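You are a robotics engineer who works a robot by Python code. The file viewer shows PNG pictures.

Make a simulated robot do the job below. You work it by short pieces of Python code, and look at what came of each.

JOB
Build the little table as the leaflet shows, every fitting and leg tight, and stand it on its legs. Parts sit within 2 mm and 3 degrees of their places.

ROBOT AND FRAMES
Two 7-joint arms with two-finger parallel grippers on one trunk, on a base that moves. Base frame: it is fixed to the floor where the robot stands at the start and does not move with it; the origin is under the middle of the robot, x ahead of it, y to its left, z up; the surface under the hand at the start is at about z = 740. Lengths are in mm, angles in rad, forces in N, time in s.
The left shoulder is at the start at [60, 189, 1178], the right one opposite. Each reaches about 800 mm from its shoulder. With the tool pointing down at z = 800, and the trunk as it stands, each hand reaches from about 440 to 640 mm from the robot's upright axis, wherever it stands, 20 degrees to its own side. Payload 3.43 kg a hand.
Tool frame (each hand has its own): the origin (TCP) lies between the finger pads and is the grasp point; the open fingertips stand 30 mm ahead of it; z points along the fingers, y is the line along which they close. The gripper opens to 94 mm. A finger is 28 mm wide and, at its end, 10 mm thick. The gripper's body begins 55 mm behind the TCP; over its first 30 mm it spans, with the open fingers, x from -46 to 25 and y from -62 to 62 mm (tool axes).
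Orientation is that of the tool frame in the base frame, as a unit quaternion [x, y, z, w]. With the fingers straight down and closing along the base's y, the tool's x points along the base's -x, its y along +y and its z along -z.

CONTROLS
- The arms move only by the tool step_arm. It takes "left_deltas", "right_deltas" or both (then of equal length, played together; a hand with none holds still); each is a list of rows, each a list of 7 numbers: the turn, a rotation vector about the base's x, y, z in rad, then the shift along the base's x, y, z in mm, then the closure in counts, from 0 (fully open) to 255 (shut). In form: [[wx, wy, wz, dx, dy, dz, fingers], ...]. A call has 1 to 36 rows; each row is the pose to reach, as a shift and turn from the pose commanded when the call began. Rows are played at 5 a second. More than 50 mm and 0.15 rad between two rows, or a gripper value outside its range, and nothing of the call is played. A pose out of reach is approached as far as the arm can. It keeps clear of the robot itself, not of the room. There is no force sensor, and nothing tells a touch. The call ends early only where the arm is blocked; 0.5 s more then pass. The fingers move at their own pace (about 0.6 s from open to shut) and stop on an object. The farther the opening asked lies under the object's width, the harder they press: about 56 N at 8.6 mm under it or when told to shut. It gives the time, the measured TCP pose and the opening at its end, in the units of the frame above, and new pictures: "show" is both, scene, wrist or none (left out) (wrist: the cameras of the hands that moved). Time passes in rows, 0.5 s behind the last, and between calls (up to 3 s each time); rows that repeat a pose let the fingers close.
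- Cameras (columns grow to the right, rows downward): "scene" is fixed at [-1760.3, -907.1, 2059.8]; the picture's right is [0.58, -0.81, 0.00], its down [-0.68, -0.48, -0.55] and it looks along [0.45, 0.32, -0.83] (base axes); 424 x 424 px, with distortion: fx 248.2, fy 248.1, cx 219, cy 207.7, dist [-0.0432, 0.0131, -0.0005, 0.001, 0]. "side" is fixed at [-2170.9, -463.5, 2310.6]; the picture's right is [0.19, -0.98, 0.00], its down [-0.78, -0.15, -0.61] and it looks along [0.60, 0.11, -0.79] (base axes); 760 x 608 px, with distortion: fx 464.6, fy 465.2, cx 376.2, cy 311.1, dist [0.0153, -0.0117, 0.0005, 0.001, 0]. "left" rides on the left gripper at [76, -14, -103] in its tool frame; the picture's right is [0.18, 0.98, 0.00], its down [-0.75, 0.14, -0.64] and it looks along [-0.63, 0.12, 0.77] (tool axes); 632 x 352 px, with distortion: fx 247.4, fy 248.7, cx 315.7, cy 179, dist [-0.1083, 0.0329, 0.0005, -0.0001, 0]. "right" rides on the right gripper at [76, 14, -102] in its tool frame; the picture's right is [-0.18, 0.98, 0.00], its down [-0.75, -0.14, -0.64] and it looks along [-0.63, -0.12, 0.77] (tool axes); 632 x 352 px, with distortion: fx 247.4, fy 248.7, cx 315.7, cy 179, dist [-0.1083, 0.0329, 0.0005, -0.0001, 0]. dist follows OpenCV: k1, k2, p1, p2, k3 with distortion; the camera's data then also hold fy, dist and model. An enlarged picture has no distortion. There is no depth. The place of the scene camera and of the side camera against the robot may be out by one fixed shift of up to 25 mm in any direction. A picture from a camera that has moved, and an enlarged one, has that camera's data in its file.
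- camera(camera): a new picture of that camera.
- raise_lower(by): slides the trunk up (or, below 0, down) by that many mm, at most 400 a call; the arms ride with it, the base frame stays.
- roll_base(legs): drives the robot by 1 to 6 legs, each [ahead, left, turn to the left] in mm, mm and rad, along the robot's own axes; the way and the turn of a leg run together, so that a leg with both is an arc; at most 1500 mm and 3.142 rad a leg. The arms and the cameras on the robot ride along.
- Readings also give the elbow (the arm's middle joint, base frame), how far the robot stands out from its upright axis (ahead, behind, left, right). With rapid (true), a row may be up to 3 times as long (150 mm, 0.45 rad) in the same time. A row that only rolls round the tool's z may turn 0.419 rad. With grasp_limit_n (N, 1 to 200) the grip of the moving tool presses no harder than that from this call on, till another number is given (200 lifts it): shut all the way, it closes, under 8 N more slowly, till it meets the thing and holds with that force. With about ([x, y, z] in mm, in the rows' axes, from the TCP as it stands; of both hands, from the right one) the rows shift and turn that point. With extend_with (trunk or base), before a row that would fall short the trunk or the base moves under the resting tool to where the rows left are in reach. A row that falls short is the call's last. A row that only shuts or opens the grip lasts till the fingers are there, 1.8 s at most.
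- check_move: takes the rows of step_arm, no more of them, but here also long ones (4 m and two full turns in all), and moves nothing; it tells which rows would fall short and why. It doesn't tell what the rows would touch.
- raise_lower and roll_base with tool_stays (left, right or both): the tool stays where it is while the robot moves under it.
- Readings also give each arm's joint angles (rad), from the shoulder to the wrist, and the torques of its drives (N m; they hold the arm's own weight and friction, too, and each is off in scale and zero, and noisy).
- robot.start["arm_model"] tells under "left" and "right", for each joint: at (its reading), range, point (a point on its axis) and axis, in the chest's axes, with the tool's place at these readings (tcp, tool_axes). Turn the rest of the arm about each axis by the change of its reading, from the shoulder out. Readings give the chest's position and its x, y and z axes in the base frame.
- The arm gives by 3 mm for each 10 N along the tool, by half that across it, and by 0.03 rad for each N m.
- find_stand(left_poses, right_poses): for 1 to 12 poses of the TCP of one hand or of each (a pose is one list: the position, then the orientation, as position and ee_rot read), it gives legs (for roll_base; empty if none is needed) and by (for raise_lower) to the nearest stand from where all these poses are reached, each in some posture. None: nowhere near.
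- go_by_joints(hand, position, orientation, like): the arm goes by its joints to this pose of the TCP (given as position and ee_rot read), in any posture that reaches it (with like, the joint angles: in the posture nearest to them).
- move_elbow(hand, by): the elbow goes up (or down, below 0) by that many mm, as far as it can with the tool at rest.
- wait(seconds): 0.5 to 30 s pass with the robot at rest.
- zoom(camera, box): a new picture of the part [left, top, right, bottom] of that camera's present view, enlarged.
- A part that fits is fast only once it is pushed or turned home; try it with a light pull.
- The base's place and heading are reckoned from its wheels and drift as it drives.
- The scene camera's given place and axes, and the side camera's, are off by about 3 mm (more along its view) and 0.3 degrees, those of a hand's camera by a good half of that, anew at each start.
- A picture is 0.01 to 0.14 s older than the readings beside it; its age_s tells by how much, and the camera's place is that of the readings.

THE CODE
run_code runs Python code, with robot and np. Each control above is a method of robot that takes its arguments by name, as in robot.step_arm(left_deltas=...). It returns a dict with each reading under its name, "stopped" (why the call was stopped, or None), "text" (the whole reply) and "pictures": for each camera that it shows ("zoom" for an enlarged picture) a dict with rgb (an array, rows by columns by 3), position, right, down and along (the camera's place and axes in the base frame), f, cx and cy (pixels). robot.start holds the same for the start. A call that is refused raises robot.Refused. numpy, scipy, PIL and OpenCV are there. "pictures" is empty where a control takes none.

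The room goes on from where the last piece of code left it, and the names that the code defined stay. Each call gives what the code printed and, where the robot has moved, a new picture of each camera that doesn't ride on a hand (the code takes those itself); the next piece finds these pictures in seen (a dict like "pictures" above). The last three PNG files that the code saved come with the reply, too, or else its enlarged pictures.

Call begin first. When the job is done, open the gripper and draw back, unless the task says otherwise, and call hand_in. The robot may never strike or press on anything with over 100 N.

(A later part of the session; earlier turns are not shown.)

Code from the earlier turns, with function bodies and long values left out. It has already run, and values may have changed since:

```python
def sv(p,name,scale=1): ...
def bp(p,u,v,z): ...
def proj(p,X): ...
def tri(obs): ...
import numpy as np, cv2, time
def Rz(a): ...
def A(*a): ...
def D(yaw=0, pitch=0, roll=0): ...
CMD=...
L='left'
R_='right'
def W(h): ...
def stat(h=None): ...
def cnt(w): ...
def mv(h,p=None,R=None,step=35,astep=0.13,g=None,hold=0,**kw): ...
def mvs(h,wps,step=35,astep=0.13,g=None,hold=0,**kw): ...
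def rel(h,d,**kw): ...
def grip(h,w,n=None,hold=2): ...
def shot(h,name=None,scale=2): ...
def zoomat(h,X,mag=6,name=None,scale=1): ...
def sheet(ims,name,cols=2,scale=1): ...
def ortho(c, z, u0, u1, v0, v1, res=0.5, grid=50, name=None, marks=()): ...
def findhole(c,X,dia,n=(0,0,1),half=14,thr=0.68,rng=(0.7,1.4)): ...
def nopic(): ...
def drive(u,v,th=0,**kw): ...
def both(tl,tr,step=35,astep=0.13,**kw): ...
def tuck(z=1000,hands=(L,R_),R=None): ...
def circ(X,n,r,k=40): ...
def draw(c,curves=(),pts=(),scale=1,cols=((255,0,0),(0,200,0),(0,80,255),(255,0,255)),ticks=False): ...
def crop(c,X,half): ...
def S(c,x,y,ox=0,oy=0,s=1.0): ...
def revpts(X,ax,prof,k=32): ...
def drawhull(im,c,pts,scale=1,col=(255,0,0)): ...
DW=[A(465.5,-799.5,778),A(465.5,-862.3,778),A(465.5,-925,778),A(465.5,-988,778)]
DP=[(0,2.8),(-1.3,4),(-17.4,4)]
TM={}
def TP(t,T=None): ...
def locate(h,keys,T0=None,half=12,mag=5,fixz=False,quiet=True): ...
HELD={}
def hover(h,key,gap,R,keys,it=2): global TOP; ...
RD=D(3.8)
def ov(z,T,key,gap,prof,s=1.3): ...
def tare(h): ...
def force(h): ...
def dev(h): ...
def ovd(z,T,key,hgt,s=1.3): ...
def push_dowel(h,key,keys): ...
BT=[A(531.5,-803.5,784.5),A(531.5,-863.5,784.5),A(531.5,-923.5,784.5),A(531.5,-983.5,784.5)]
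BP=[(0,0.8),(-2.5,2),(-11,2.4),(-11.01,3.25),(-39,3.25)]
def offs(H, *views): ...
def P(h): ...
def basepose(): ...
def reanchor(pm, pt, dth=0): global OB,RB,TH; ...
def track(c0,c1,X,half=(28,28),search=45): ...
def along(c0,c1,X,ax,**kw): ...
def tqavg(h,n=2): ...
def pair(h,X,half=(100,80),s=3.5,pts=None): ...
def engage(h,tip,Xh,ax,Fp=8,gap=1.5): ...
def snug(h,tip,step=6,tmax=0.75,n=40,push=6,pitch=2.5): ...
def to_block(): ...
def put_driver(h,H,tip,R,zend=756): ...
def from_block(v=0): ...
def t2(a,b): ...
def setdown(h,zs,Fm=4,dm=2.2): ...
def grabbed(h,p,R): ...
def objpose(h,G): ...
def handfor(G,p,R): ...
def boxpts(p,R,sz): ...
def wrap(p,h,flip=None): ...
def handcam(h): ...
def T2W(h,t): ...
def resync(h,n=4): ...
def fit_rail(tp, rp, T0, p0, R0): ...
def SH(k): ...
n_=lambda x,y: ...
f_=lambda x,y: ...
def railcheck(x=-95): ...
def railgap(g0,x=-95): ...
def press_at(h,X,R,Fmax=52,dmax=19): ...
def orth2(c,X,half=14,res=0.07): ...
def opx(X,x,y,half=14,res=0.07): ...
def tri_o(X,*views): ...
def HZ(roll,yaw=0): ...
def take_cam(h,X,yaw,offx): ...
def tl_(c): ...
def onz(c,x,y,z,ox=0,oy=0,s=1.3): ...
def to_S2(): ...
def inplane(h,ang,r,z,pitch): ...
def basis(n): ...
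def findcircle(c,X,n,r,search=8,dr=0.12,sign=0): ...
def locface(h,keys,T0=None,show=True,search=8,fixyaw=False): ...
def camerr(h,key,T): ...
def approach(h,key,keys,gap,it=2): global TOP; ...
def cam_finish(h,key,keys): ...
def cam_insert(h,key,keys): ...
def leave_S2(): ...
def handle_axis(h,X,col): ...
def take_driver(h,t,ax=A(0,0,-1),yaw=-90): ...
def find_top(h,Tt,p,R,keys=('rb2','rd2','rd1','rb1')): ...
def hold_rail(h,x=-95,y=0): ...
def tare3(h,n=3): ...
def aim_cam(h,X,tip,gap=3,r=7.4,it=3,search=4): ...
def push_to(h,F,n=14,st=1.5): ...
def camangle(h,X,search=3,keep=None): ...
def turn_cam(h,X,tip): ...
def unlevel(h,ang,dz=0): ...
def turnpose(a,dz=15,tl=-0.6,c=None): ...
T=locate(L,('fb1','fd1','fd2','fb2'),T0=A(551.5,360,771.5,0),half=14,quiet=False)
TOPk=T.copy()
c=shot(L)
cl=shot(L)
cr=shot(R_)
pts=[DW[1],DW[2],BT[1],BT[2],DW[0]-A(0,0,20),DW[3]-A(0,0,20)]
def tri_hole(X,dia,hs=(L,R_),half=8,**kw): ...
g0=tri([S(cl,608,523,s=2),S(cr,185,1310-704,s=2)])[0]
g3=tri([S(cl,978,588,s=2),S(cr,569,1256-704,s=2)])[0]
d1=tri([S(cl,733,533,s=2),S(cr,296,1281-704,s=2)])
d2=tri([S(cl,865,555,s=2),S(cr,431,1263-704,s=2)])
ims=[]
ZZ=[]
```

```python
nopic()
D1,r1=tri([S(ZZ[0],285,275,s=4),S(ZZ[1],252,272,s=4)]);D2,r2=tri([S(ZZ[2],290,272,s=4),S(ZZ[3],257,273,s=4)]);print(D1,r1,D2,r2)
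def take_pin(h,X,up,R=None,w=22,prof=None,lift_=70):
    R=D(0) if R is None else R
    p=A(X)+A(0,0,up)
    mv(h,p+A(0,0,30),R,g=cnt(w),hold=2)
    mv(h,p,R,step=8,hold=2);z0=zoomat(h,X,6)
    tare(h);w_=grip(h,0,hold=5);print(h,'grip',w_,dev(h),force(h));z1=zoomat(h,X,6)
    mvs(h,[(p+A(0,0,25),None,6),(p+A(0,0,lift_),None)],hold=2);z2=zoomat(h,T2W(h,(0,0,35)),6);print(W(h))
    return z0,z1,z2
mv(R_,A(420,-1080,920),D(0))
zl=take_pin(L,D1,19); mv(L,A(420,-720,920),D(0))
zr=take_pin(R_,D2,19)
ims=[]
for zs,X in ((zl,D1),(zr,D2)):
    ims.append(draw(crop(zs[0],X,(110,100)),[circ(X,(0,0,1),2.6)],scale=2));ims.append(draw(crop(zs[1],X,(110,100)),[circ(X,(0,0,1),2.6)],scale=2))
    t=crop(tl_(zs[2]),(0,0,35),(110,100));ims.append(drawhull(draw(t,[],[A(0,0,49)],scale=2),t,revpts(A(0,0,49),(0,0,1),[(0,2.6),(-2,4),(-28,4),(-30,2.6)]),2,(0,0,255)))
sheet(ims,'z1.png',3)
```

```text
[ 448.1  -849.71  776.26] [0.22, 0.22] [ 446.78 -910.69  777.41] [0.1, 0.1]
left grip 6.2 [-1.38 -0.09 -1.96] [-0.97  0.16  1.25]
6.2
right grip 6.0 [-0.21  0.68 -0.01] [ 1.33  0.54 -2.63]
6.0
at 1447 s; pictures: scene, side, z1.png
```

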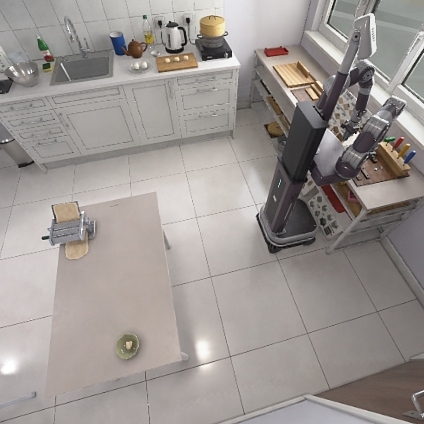

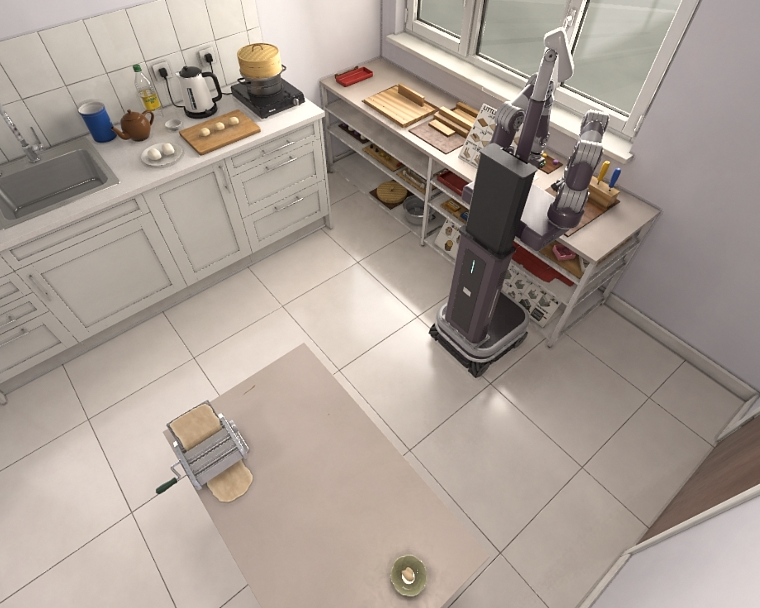

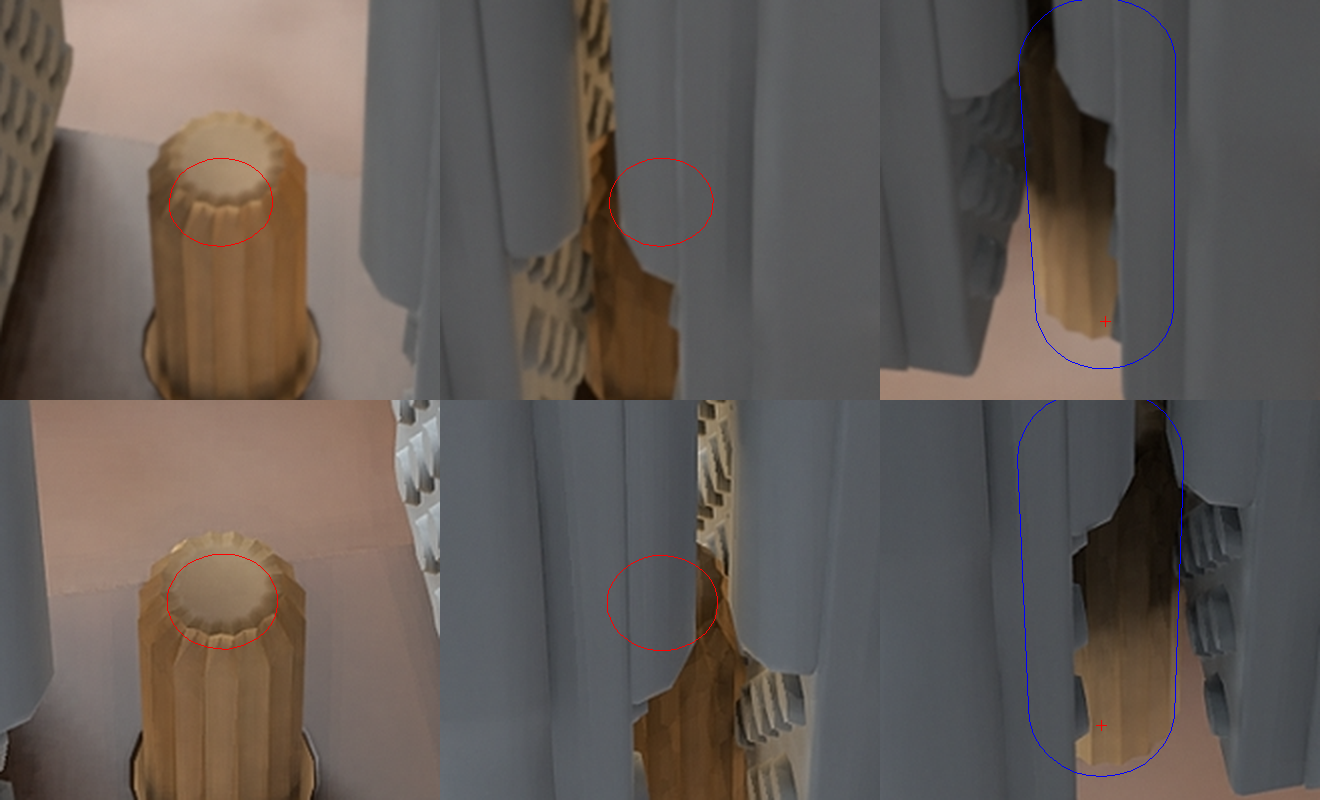

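```python
nopic()
reanchor(D1,A(466,-862,0))
def find_top2(h,Tt,p,R,keys=('fb2','fd2','fd1','fb1')):
    mv(h,p,R,hold=2);c=shot(h);best=None;u1=Tt[0]-30;v1=Tt[1]+170
    im=ortho(c,Tt[2],Tt[0]-160,u1,Tt[1]-170,v1,0.5,grid=0).astype(float).mean(2);dk=cv2.GaussianBlur(im,(0,0),14)-cv2.GaussianBlur(im,(0,0),3);dk=np.clip(dk,0,40)
    for du in np.arange(-36,37,1.):
        for dv in np.arange(-45,46,1.):
            sc=0
            for k in keys:
                X=TP(TM[k][0],Tt)+A(du,dv,0);sc+=np.sqrt(dk[int((u1-X[0])/.5),int((v1-X[1])/.5)])
            if best is None or sc>best[0]: best=(sc,du,dv)
    print(best);return locate(h,keys,T0=A(Tt)+A(best[1],best[2],0,0),half=12,quiet=False)
tuck(1000); drive(50,-880,0); drive(50,70,0); drive(80,80,0)
T=find_top2(L,TOPk,A(380,360,900),D(0)); print(T,TOPk)
c=shot(L); sv(dict(rgb=draw(c,[boxpts(TP((0,0,-12.5),T),Rz(T[3]),(270,375,25))],scale=2)),'z1.png')
```

```text
reanchor [ 17.9  -12.29] 0 base [ 112.35 -902.01   -0.  ]
(np.float64(21.771958598808993), np.float64(-36.0), np.float64(3.0))
locate: only []
None [549.8  360.93 770.88  -0.03]
Traceback (most recent call last):
  File "code143", line 15, in <module>
    c=shot(L); sv(dict(rgb=draw(c,[boxpts(TP((0,0,-12.5),T),Rz(T[3]),(270,375,25))],scale=2)),'z1.png')
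                                                               ~^^^
TypeError: 'NoneType' object is not subscriptable
at 1461 s; pictures: scene, side
```

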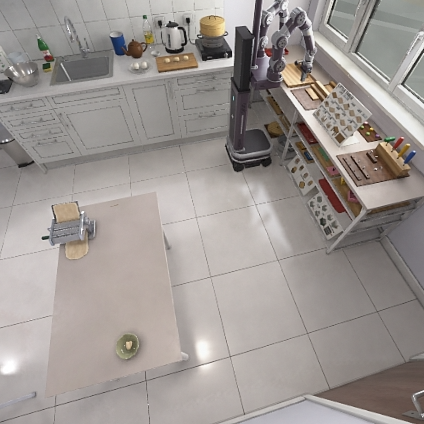

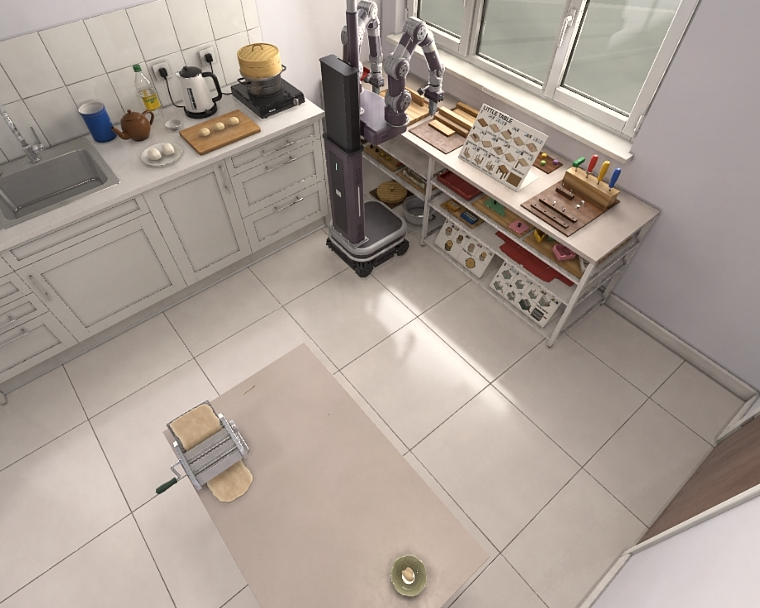

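```python
nopic()
c=shot(L); sv(dict(rgb=draw(c,[boxpts(TP((0,0,-12.5),TOPk),Rz(0),(270,375,25))],scale=2)),'z1.png')
```

```text
at 1461 s; pictures: z1.png
```

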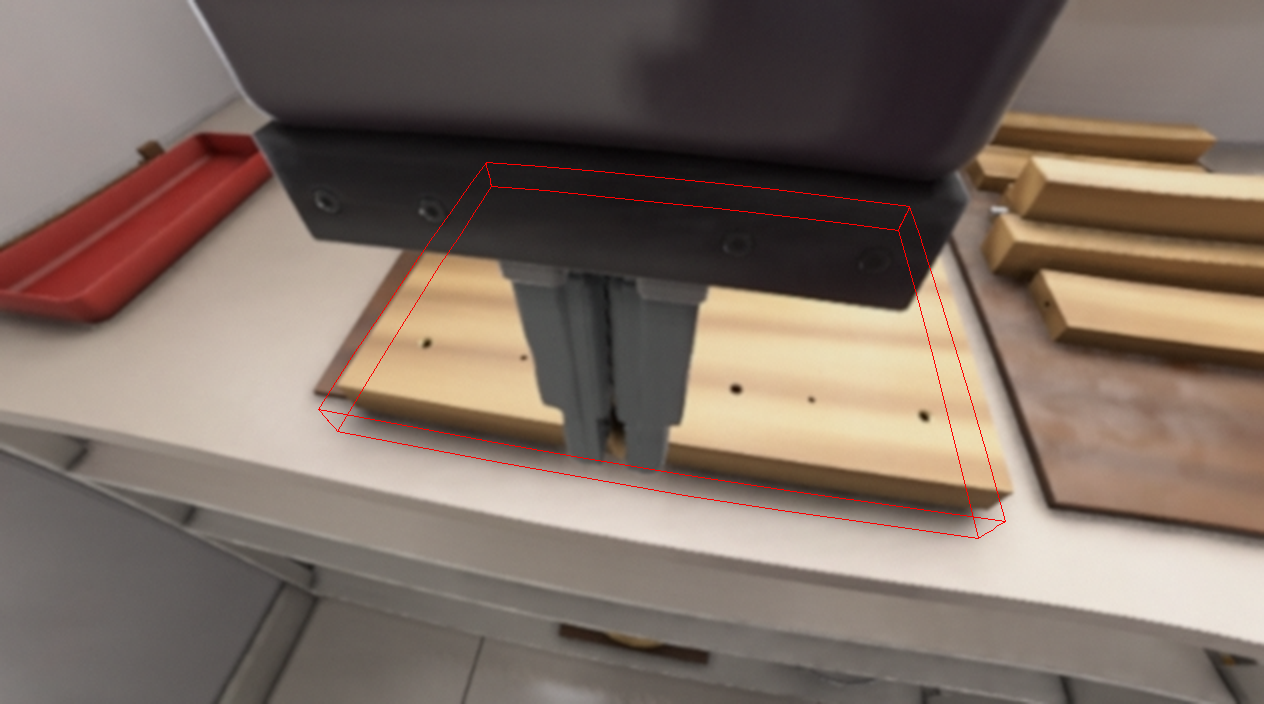

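```python
nopic()
g=bp(c,736/2,389/2,771)-TP(TM['fd1'][0],TOPk);print(g)
T=find_top2(L,TOPk+A(g[0],g[1],0,0),A(490,360,900),D(0))
reanchor(T,TOPk,T[3]-TOPk[3]); TOP=TOPk.copy()
tuck(950); drive(90,120,0)
mv(L,A(480,360,880),D(0),hold=2); TOP=locate(L,('fb2','fd2','fd1','fb1'),quiet=False); stat()
```

```text
[17.54 -6.62  0.12]
(np.float64(25.298221281347036), np.float64(-4.0), np.float64(0.0))
locate ['fb2', 'fd2', 'fd1', 'fb1'] [564.48 355.94 771.99  -0.13] res 0.07
reanchor [-14.68   4.99] -0.1 base [60.47 83.74  0.  ]
locate ['fb2', 'fd2', 'fd1', 'fb1'] [549.36 359.51 771.36   0.07] res 0.09
left p [481.85 359.74 879.6 ] err [ 1.85 -0.26 -0.4 ] rerr [0.21 0.08 0.2 ] w 6.2 q [ 0.16  0.37  0.71  1.74 -0.01  0.33 -0.15]
right p [400.52 -72.83 952.  ] err [0.29 0.27 0.  ] rerr [0. 0. 0.] w 6.0 q [ 0.01 -0.    0.66  2.13  0.    0.35 -0.01]
base [ 92.13 116.96  -0.  ] chest z 1137.2 t 1468.0
at 1468 s; pictures: scene, side
```

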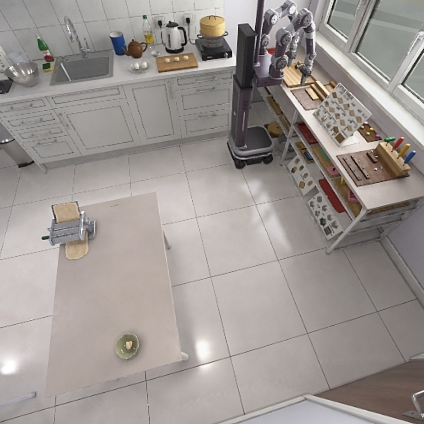

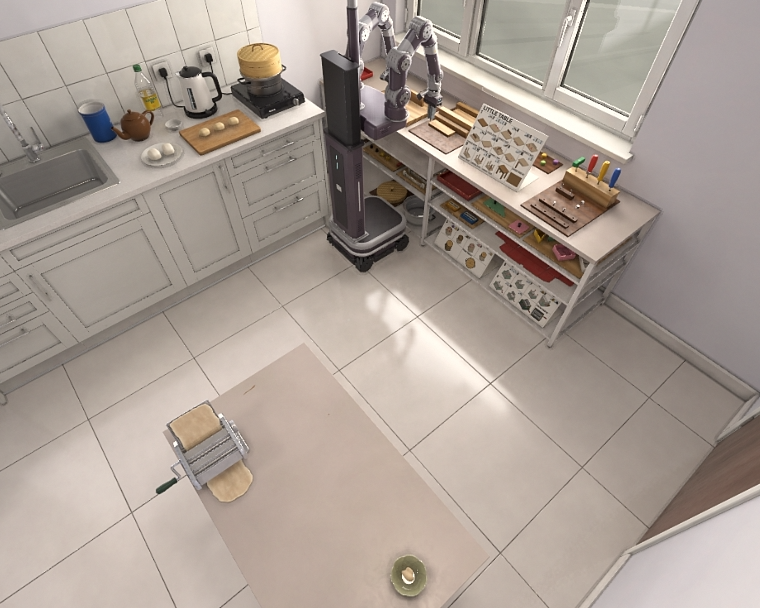

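```python
nopic()
HELD[L]=A(-1.0,0,47.3);HELD[R_]=A(-0.4,0,48.5)
RD=D(0)
hover(L,'fd2',14,RD,('fb2','fd1','fb1','fd2'))
hover(L,'fd2',4,RD,('fb2','fd1','fb1'),it=3)
Hh=TP(TM['fd2'][0]); mv(R_,A(Hh[0]+5,Hh[1]-195,850),D(0,0,15),hold=2)
DPR=[(0,2.6),(-2,4),(-17,4)]
a=crop(zoomat(L,Hh,6),Hh,(100,90));b=crop(zoomat(R_,Hh,6),Hh,(100,90))
sheet([ov(a,TOP,'fd2',4,DPR,3.5),ov(b,TOP,'fd2',4,DPR,3.5)],'z1.png',2)
```

```text
hover err [-0.55 -1.05 -0.56]
hover err [ 0.18 -0.68 -0.3 ]
hover err [ 0.97  1.21 -0.75]
hover err [-0.44 -0.58  0.75]
hover err [-0.04 -0.16  0.47]
at 1475 s; pictures: scene, side, z1.png
```

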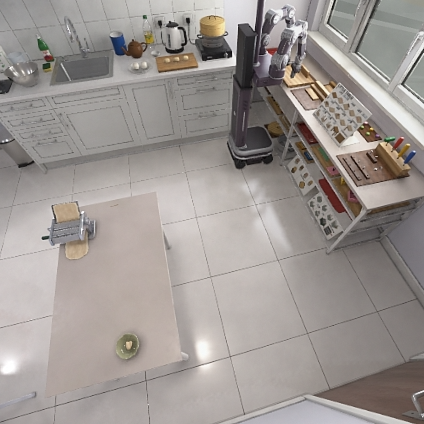

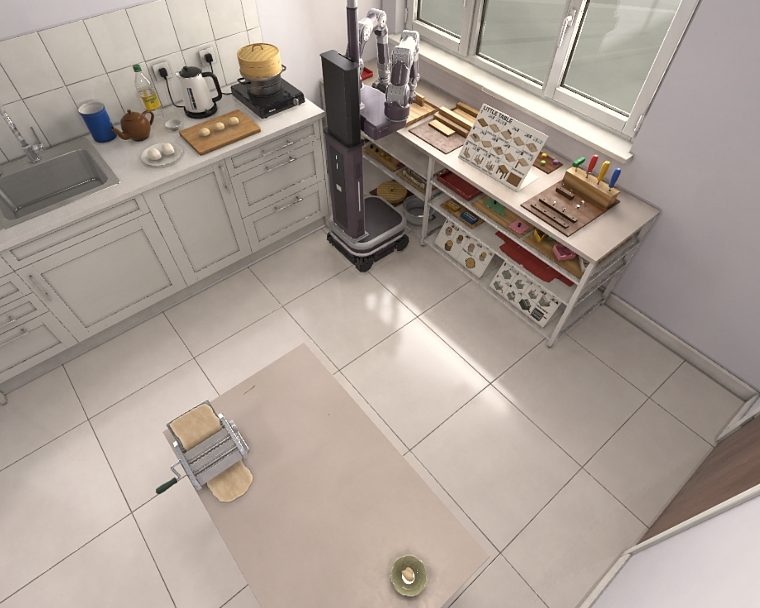

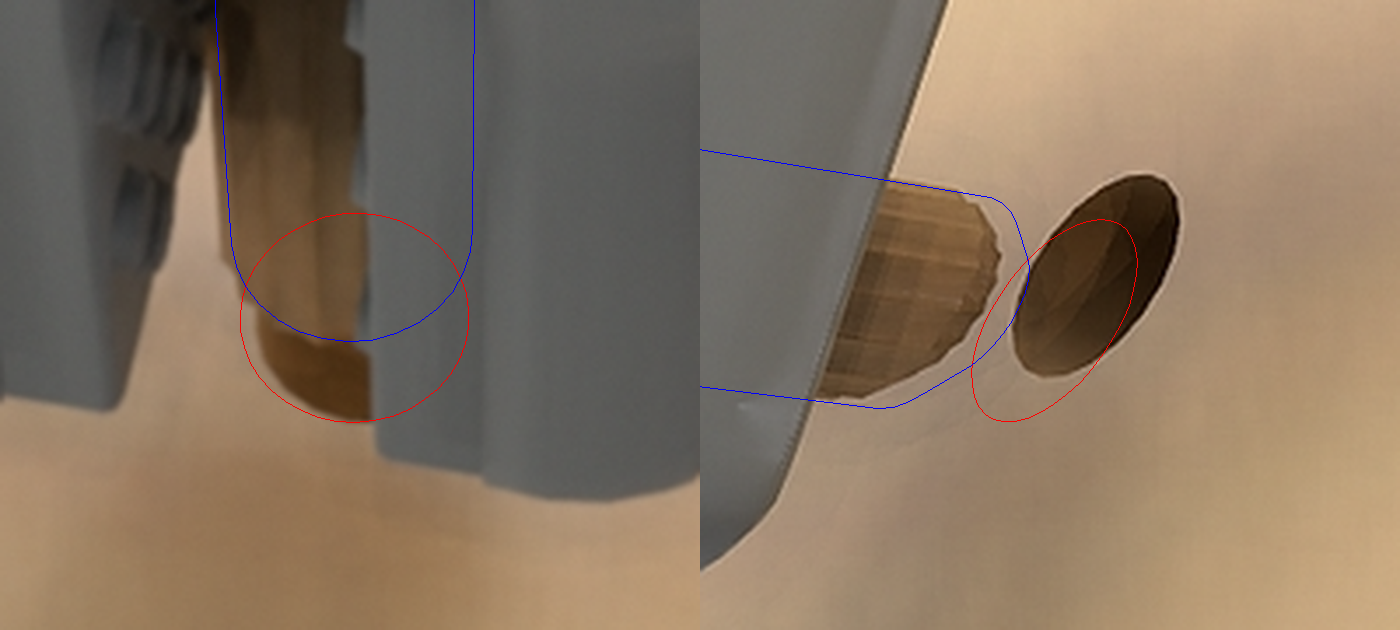

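```python
nopic()
def offs2(H,T,va,vb,s=3.5):
    # v=(cam, tip shift px, hole shift px) against the drawn model
    vs=[]
    for c,dt,dh in (va,vb):
        pt=proj(c,T)+A(dt)/s;ph=proj(c,H)+A(dh)/s;vs.append(((c,*pt),(c,*ph)))
    return offs(H,*vs)
d,res=offs2(Hh,Hh+A(0,0,4),(a,(-10,6),(15,-3)),(b,(-28,-10),(42,-45)));print(d,res)
HELD[L]=HELD[L]+CMD[L][1].T@(d-A(0,0,4));print(HELD[L])
rel(L,A(0,0,2.5)-d,step=3,hold=2)
a=crop(zoomat(L,Hh,6),Hh,(100,90));b=crop(zoomat(R_,Hh,6),Hh,(100,90))
sheet([ov(a,TOP,'fd2',2.5,DPR,3.5),ov(b,TOP,'fd2',2.5,DPR,3.5)],'z1.png',2)
```

```text
[-1.61  0.5   6.31] [0.05, 0.05]
[ 0.61  0.5  44.99]
at 1476 s; pictures: scene, side, z1.png
```

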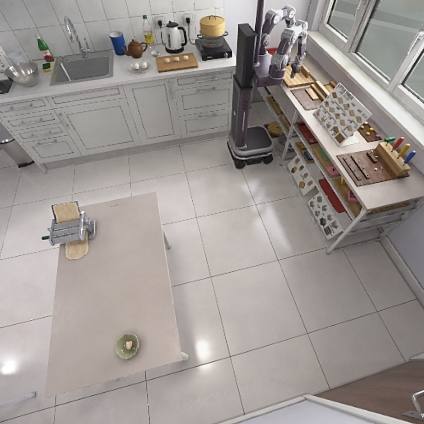

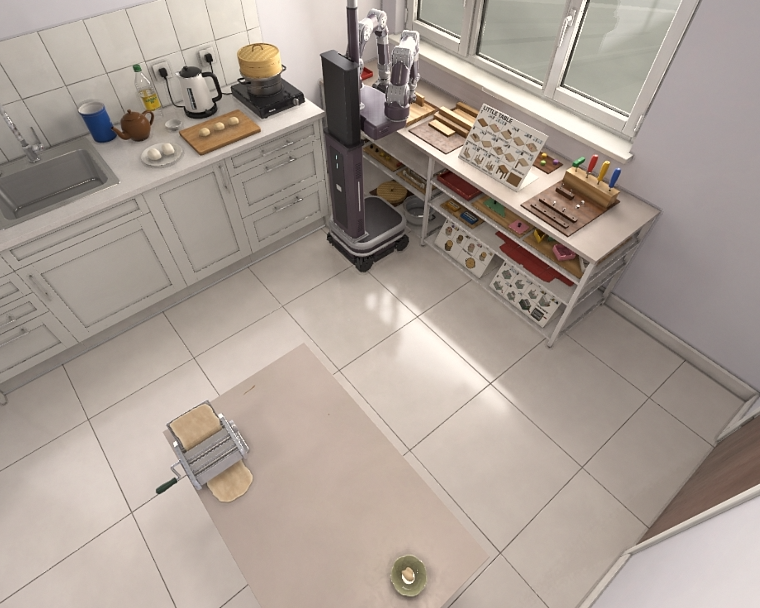

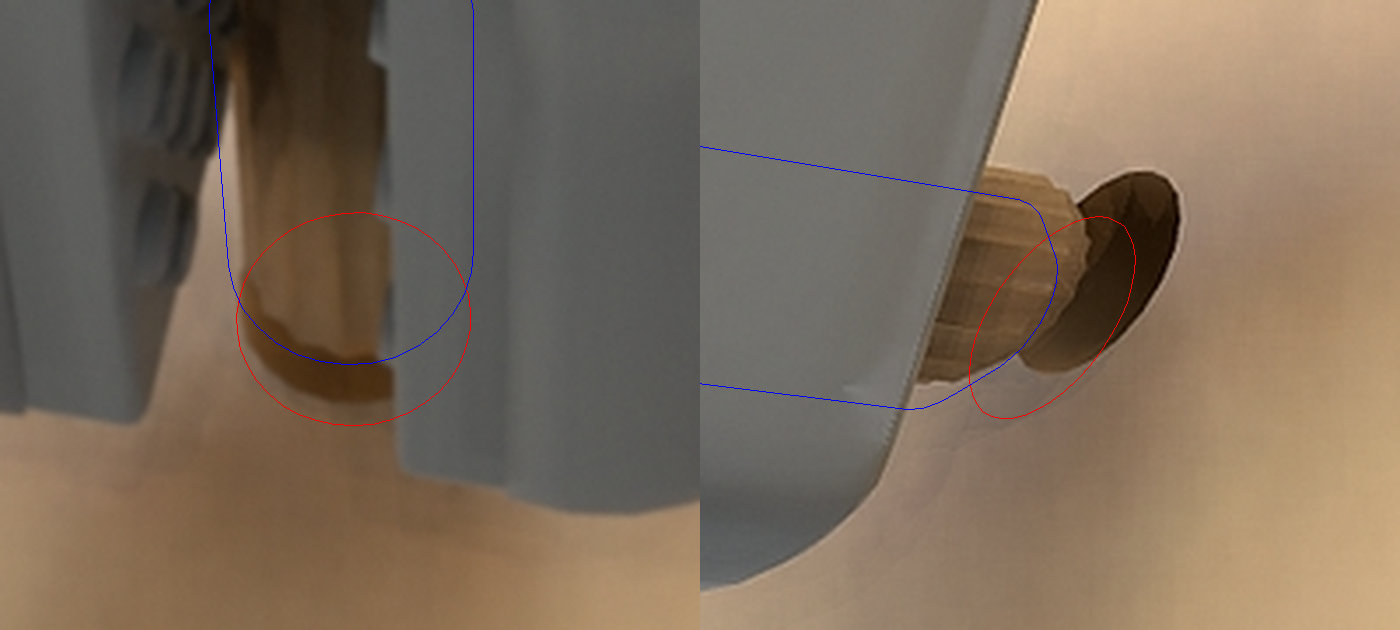

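```python
nopic()
d,res=offs2(Hh,Hh+A(0,0,2.5),(a,(20,-6),(3,-22)),(b,(32,-25),(45,-46)));print(d,res)
rel(L,(-d[0],-d[1]*0.7,0),step=3,hold=1)
ok=push_dowel(L,'fd2',('fb2','fd1','fb1'));print(ok)
b=crop(zoomat(R_,Hh+A(0,0,8),6),Hh+A(0,0,8),(150,90));sheet([ovd(b,TOP,'fd2',18,3.5)],'z1.png',1)
```

```text
[-1.1  -0.8   3.55] [0.07, 0.07]
0 dev [-0.77 -1.21  1.81] F [-0.44 -0.11  1.11] tip [ 0.01 -0.03  1.01]
1 dev [ 0.59 -0.63 -0.19] F [-1.53 -0.58  1.71] tip [ 0.42 -0.1  -2.06]
2 dev [ 0.21 -1.39  1.01] F [-1.71 -1.27  1.4 ] tip [ 0.04  0.62 -3.5 ]
3 dev [-0.36 -1.51  1.91] F [ 0.75 -1.16 -3.76] tip [ 0.11  0.59 -4.41]
4 dev [1.08 1.05 3.01] F [  0.36   0.85 -10.68] tip [ 0.08  0.59 -5.96]
5 dev [0.27 0.31 4.41] F [  0.63  -1.16 -11.4 ] tip [ -0.19   0.3  -11.8 ]
6 dev [0.36 0.8  4.81] F [  3.67  -1.86 -17.41] tip [ -0.24  -0.13 -14.24]
True
at 1484 s; pictures: scene, side, z1.png
```

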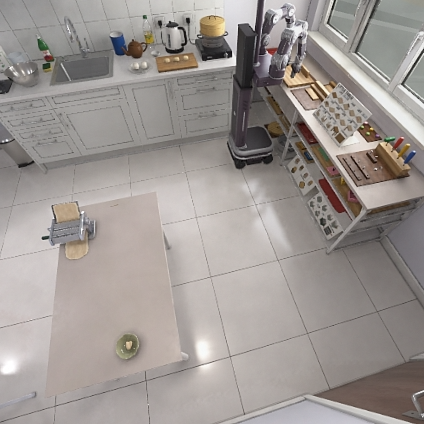

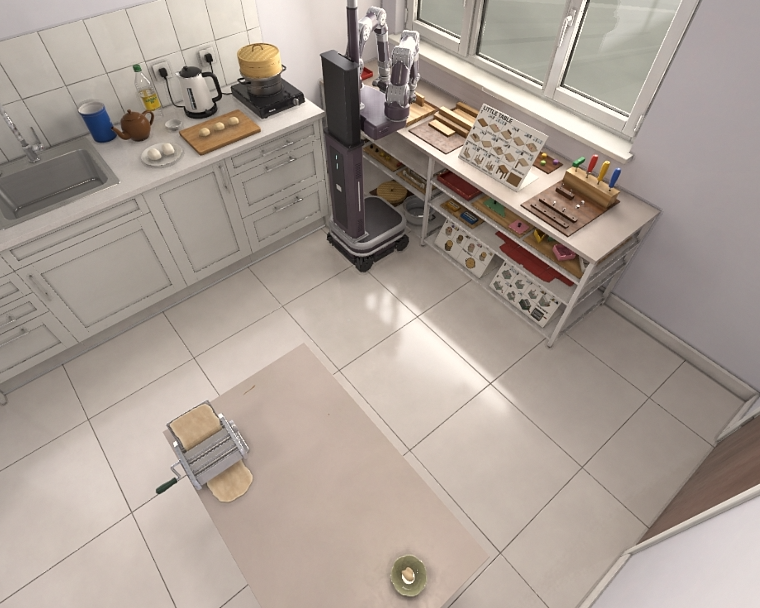

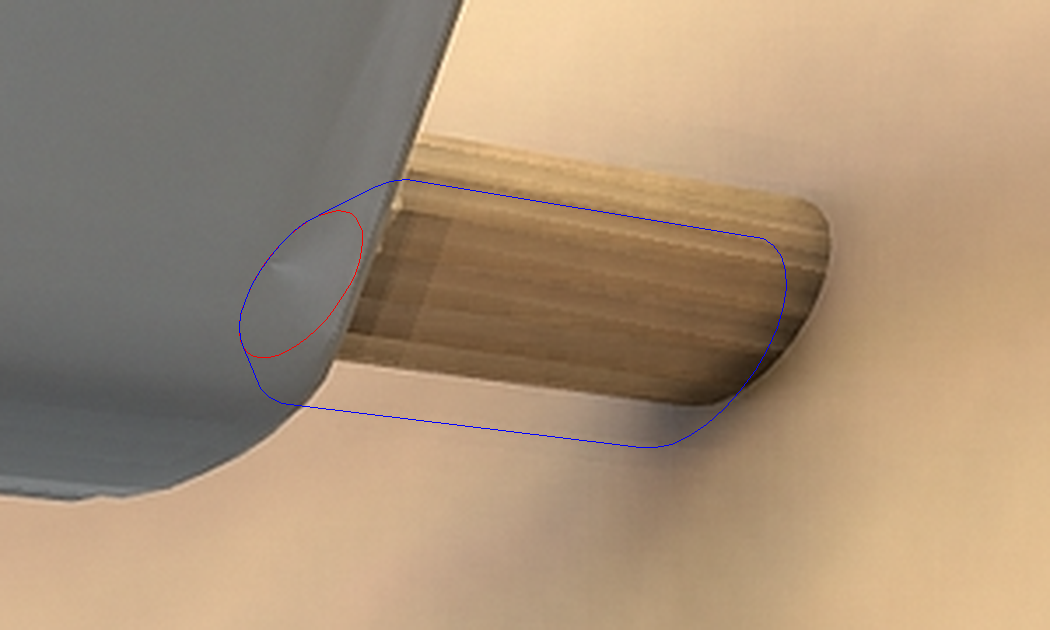

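```python
nopic()
def dowel_home(h,key,R):
    grip(h,0,hold=4);X=TP(TM[key][0])
    mv(h,X+A(0,0,30+24),R,step=8,hold=1);tare(h);out=[]
    for i in range(14):
        r=rel(h,(0,0,-2.5),step=3,hold=1,dev=30,soft=True);F=force(h);out.append('%.0fN/%.1f/z%.1f'%(-F[2],dev(h)[2],P(h)[2]-30-X[2]))
        if -F[2]>44 or dev(h)[2]>14 or r['stopped']: break
    print(' '.join(out));mv(h,X+A(0,0,75),R,step=8,hold=1,dev=30)
    if r['stopped']: resync(h)
dowel_home(L,'fd2',RD)
mv(R_,A(430,180,880),D(0,0,15))
mv(L,TP((-85,20,95)),RD,g=cnt(70),hold=2); TOP=locate(L,('fb2','fd1','fb1'),quiet=False)
X=TP(TM['fd2'][0])+A(0,0,7);z=crop(zoomat(L,X,6),X,(100,100));sheet([ovd(z,TOP,'fd2',14,3.5)],'z1.png',1)
```

```text
-2N/-0.4/z21.1 6N/2.0/z21.0 18N/4.4/z20.9 19N/7.0/z21.0 24N/7.4/z18.9 27N/9.8/z18.8 31N/10.3/z16.8 32N/12.2/z16.2 38N/11.8/z13.3 44N/13.9/z12.9 48N/16.4/z12.9
locate ['fb2', 'fd1', 'fb1'] [550.47 359.74 770.63   0.07] res 0.05
at 1496 s; pictures: scene, side, z1.png
```

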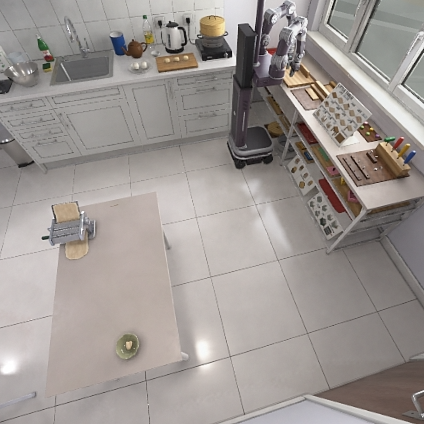

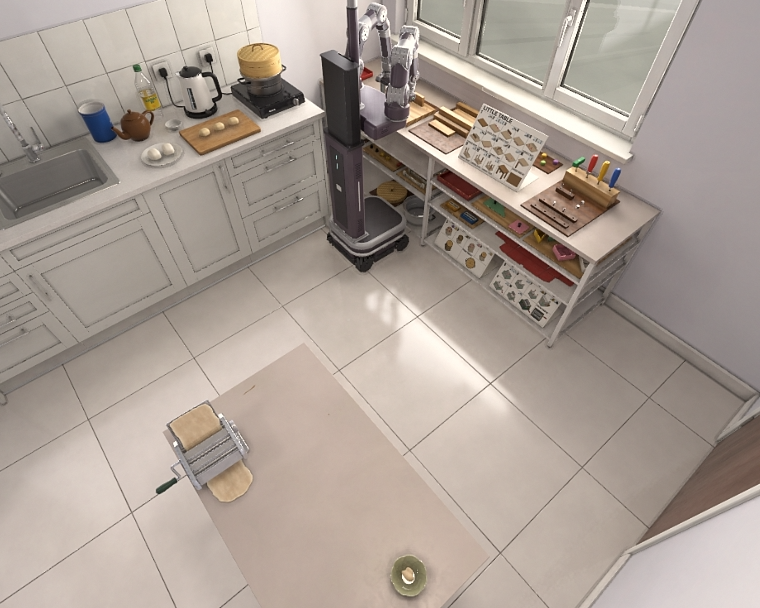

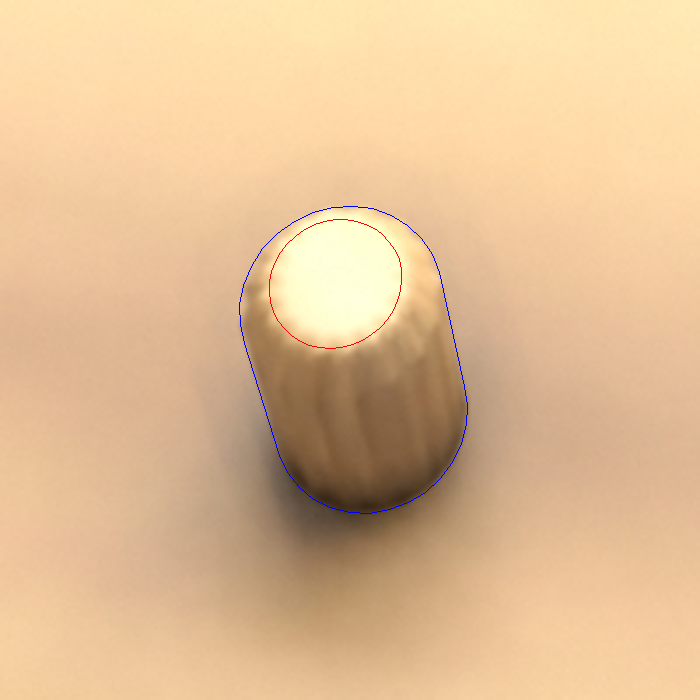

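```python
nopic()
Hh=TP(TM['fd1'][0]); mv(L,A(Hh[0]+25,Hh[1]+200,855),D(0,0,-15),g=cnt(20),hold=2)
HELD[R_]=A(0.6,0,46.5)
mv(R_,Hh+A(0,0,90),RD)
hover(R_,'fd1',16,RD,('fb2','fd1','fb1'))
hover(R_,'fd1',4.5,RD,('fb2','fb1'),it=2)
Hh=TP(TM['fd1'][0])
a=crop(zoomat(R_,Hh,6),Hh,(100,90));b=crop(zoomat(L,Hh,6),Hh,(100,90))
sheet([ov(a,TOP,'fd1',4.5,DPR,3.5),ov(b,TOP,'fd1',4.5,DPR,3.5)],'z1.png',2)
```

```text
hover err [ 0.41 -2.2  -0.81]
hover err [0.16 0.42 0.27]
hover err [-0.94  0.25  0.48]
hover err [-0.21  0.13  0.17]
at 1501 s; pictures: scene, side, z1.png
```

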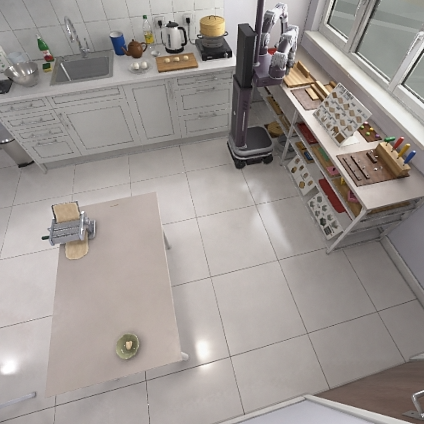

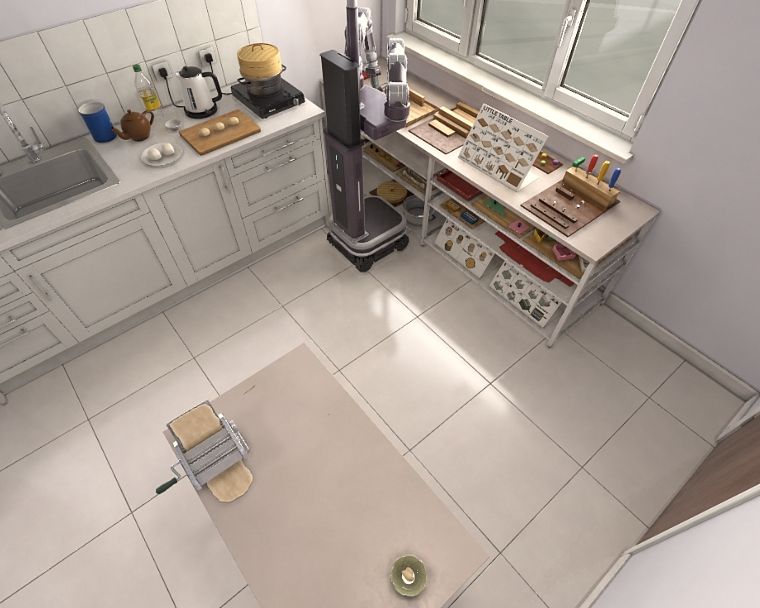

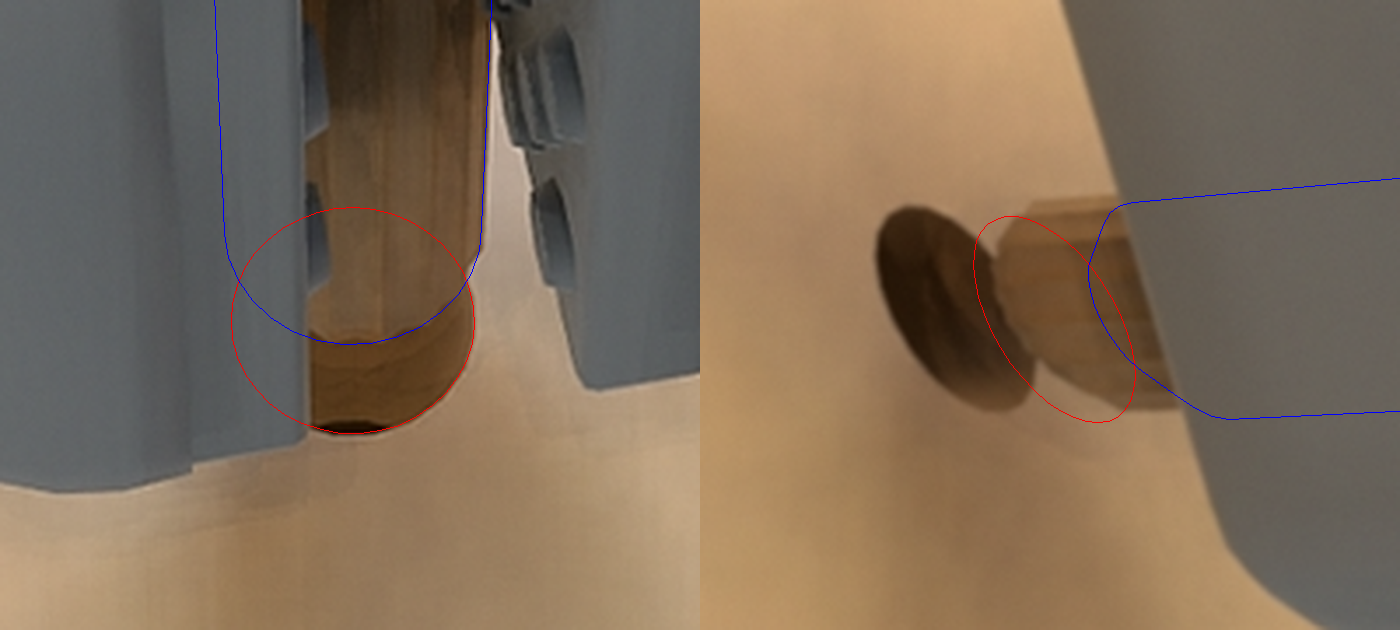

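```python
nopic()
ok=push_dowel(R_,'fd1',('fb2','fb1'));print(ok)
if ok:
    dowel_home(R_,'fd1',RD)
    mv(R_,A(420,100,900),RD,g=cnt(40))
    mv(L,TP((-110,0,85)),RD,g=cnt(94),hold=2); T=locate(L,('fb2','fb1'),quiet=False)
    ims=[]
    for k in ('fd2','fd1'):
        X=TP(TM[k][0],T)+A(0,0,7);z=crop(zoomat(L,X,6),X,(90,90));ims.append(ovd(z,T,k,14,3.5))
    sheet(ims,'z1.png',2)
```

```text
0 dev [-0.52  0.06  0.13] F [ 0.38  0.04 -0.41] tip [-0.95 -0.91  2.36]
1 dev [-0.11 -0.38  2.33] F [ 1.29  0.84 -0.87] tip [-0.07 -0.96  0.83]
2 dev [-0.64  0.63 -0.47] F [ 1.03  0.71 -0.94] tip [-0.58 -0.71 -1.68]
3 dev [ 0.17 -0.39  0.33] F [-1.09 -1.07 -2.86] tip [ 0.31  0.01 -3.07]
4 dev [ 1.39 -0.08  2.23] F [ 1.97  2.   -7.76] tip [ 0.54 -0.09 -4.42]
5 dev [-0.12  1.11  3.23] F [ 0.75  0.7  -9.22] tip [ 0.56 -0.01 -6.35]
6 dev [1.07 0.99 4.93] F [  3.26   4.34 -14.12] tip [ -0.66  -1.09 -12.68]
7 dev [-0.65  0.35  6.73] F [  4.44   5.72 -18.17] tip [  0.98  -0.41 -16.11]
True
1N/-0.4/z21.1 8N/2.0/z21.0 13N/4.5/z21.0 16N/7.0/z21.0 20N/8.6/z20.1 21N/9.4/z18.4 24N/11.7/z18.2 28N/11.9/z15.9 30N/15.3/z16.8
locate: only ['fb1']
at 1521 s; pictures: scene, side, z1.png
```

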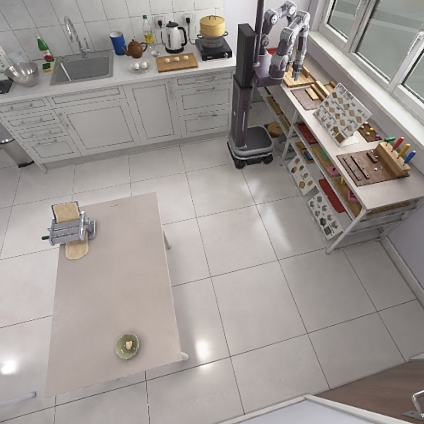

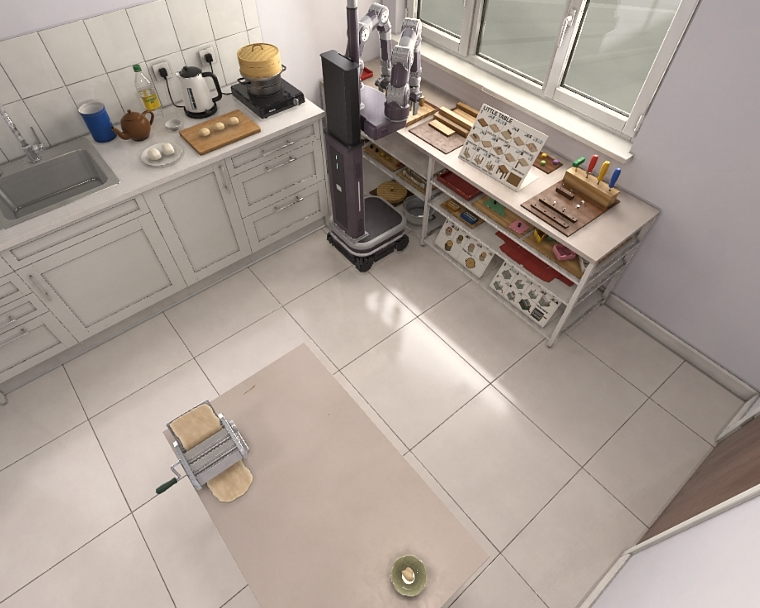

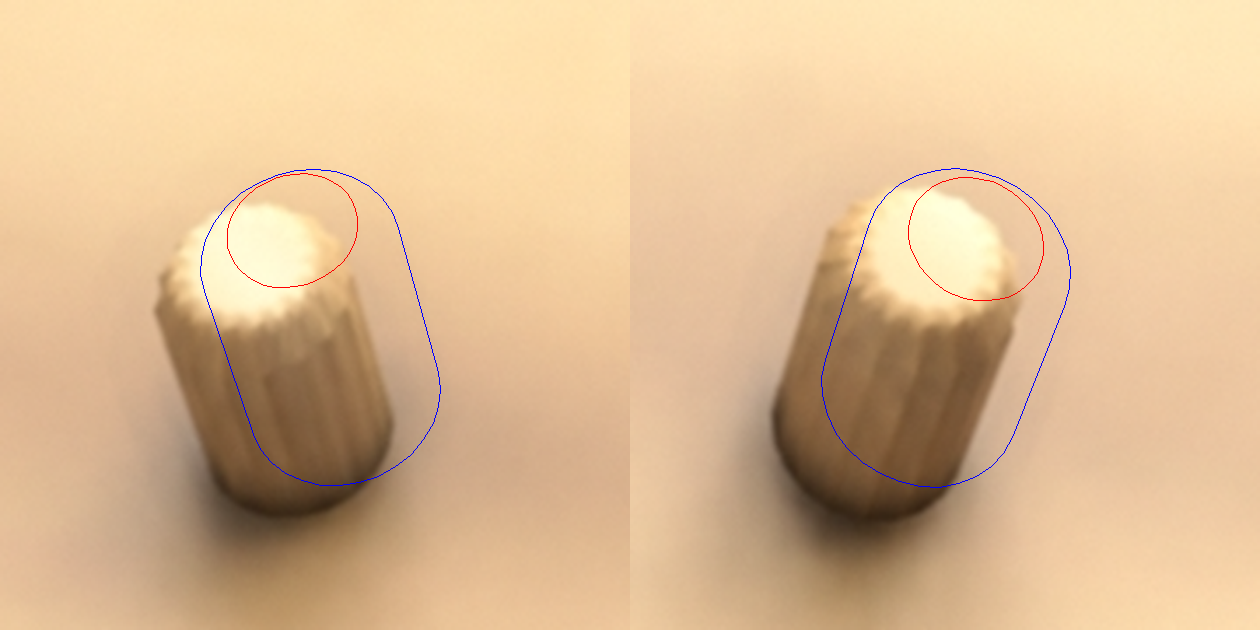

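```python
nopic()
mv(L,TP((-85,20,95)),RD,g=cnt(70),hold=2); TOP=locate(L,('fb2','fb1'),quiet=False)
mv(L,TP((-95,-42,80)),RD,g=cnt(0),hold=2)
dowel_home(L,'fd1',RD)
mv(L,TP((-100,-15,95)),RD,g=cnt(70),hold=2); T=locate(L,('fb2','fb1'),quiet=False)
ims=[]
for k in ('fd2','fd1'):
    X=TP(TM[k][0],T)+A(0,0,7);z=crop(zoomat(L,X,6),X,(90,90));ims.append(ovd(z,T,k,14,3.5))
sheet(ims,'z1.png',2)
```

```text
locate ['fb2', 'fb1'] [549.35 360.2  769.59   0.07] res 0.01
-1N/1.2/z22.7 -0N/0.3/z19.3 1N/0.9/z17.4 10N/3.3/z17.3 13N/4.3/z15.8 21N/6.6/z15.6 28N/9.0/z15.5 34N/12.0/z16.0 38N/13.1/z14.6 45N/15.5/z14.5
locate ['fb2', 'fb1'] [549.59 358.97 770.2    0.06] res 0.01
at 1533 s; pictures: scene, side, z1.png
```

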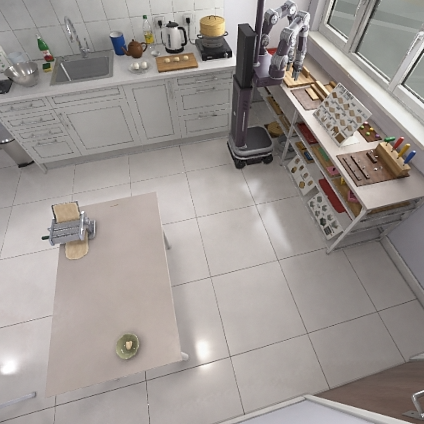

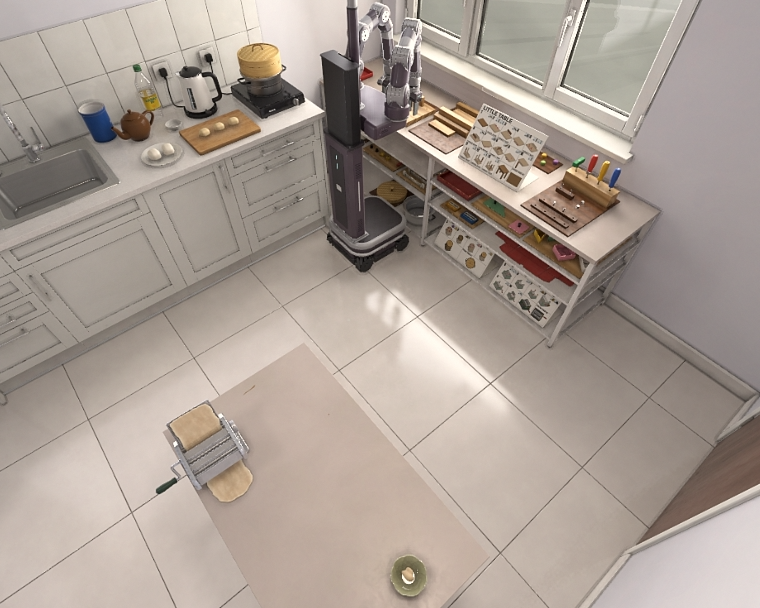

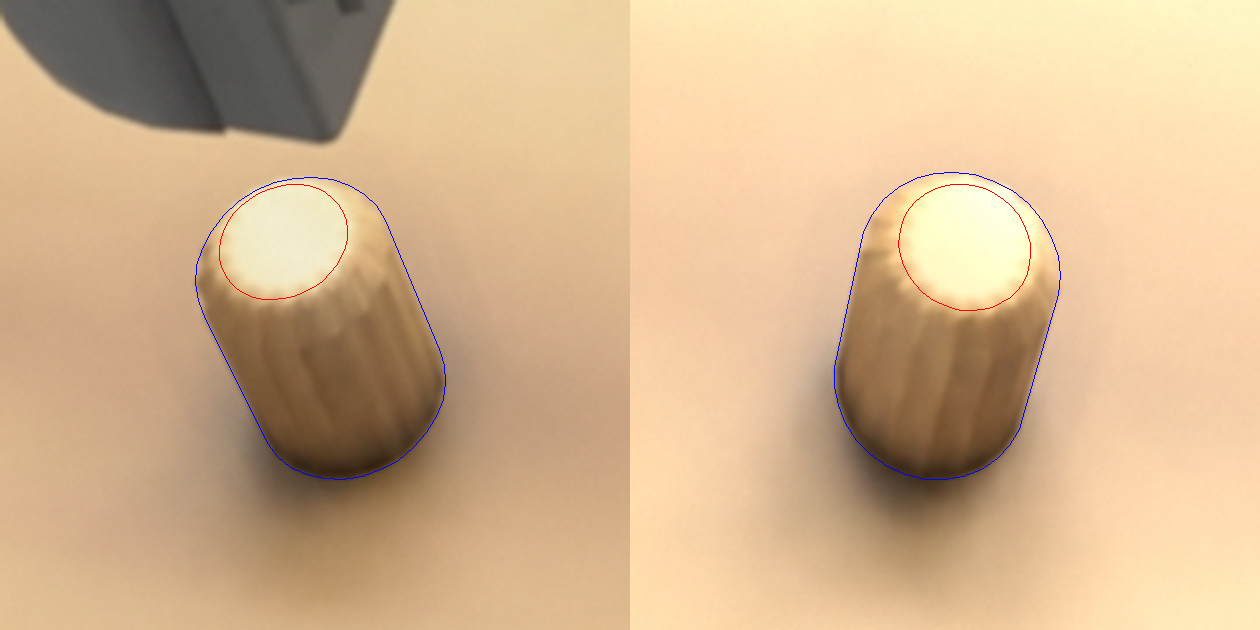

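```python
nopic()
def to_board(v=-890,u=75):
    tuck(1000); drive(40,80,0); drive(40,v+10,0); drive(u,v,0)
def to_work(keys=('fb2','fd2','fd1','fb1'),v=120):
    tuck(1000); b=basepose(); drive(60,b[1],0); drive(70,70,0); drive(90,80,0)
to_board()
both([(A(490,-775,900),D(0))],[(A(490,-985,900),D(0))]); grip(L,30);grip(R_,30)
cl=shot(L);cr=shot(R_)
pts=[BT[1],BT[2]]
sheet([draw(cl,[],pts,scale=2),draw(cr,[],pts,scale=2)],'z1.png',1)
```

```text
at 1551 s; pictures: scene, side, z1.png
```

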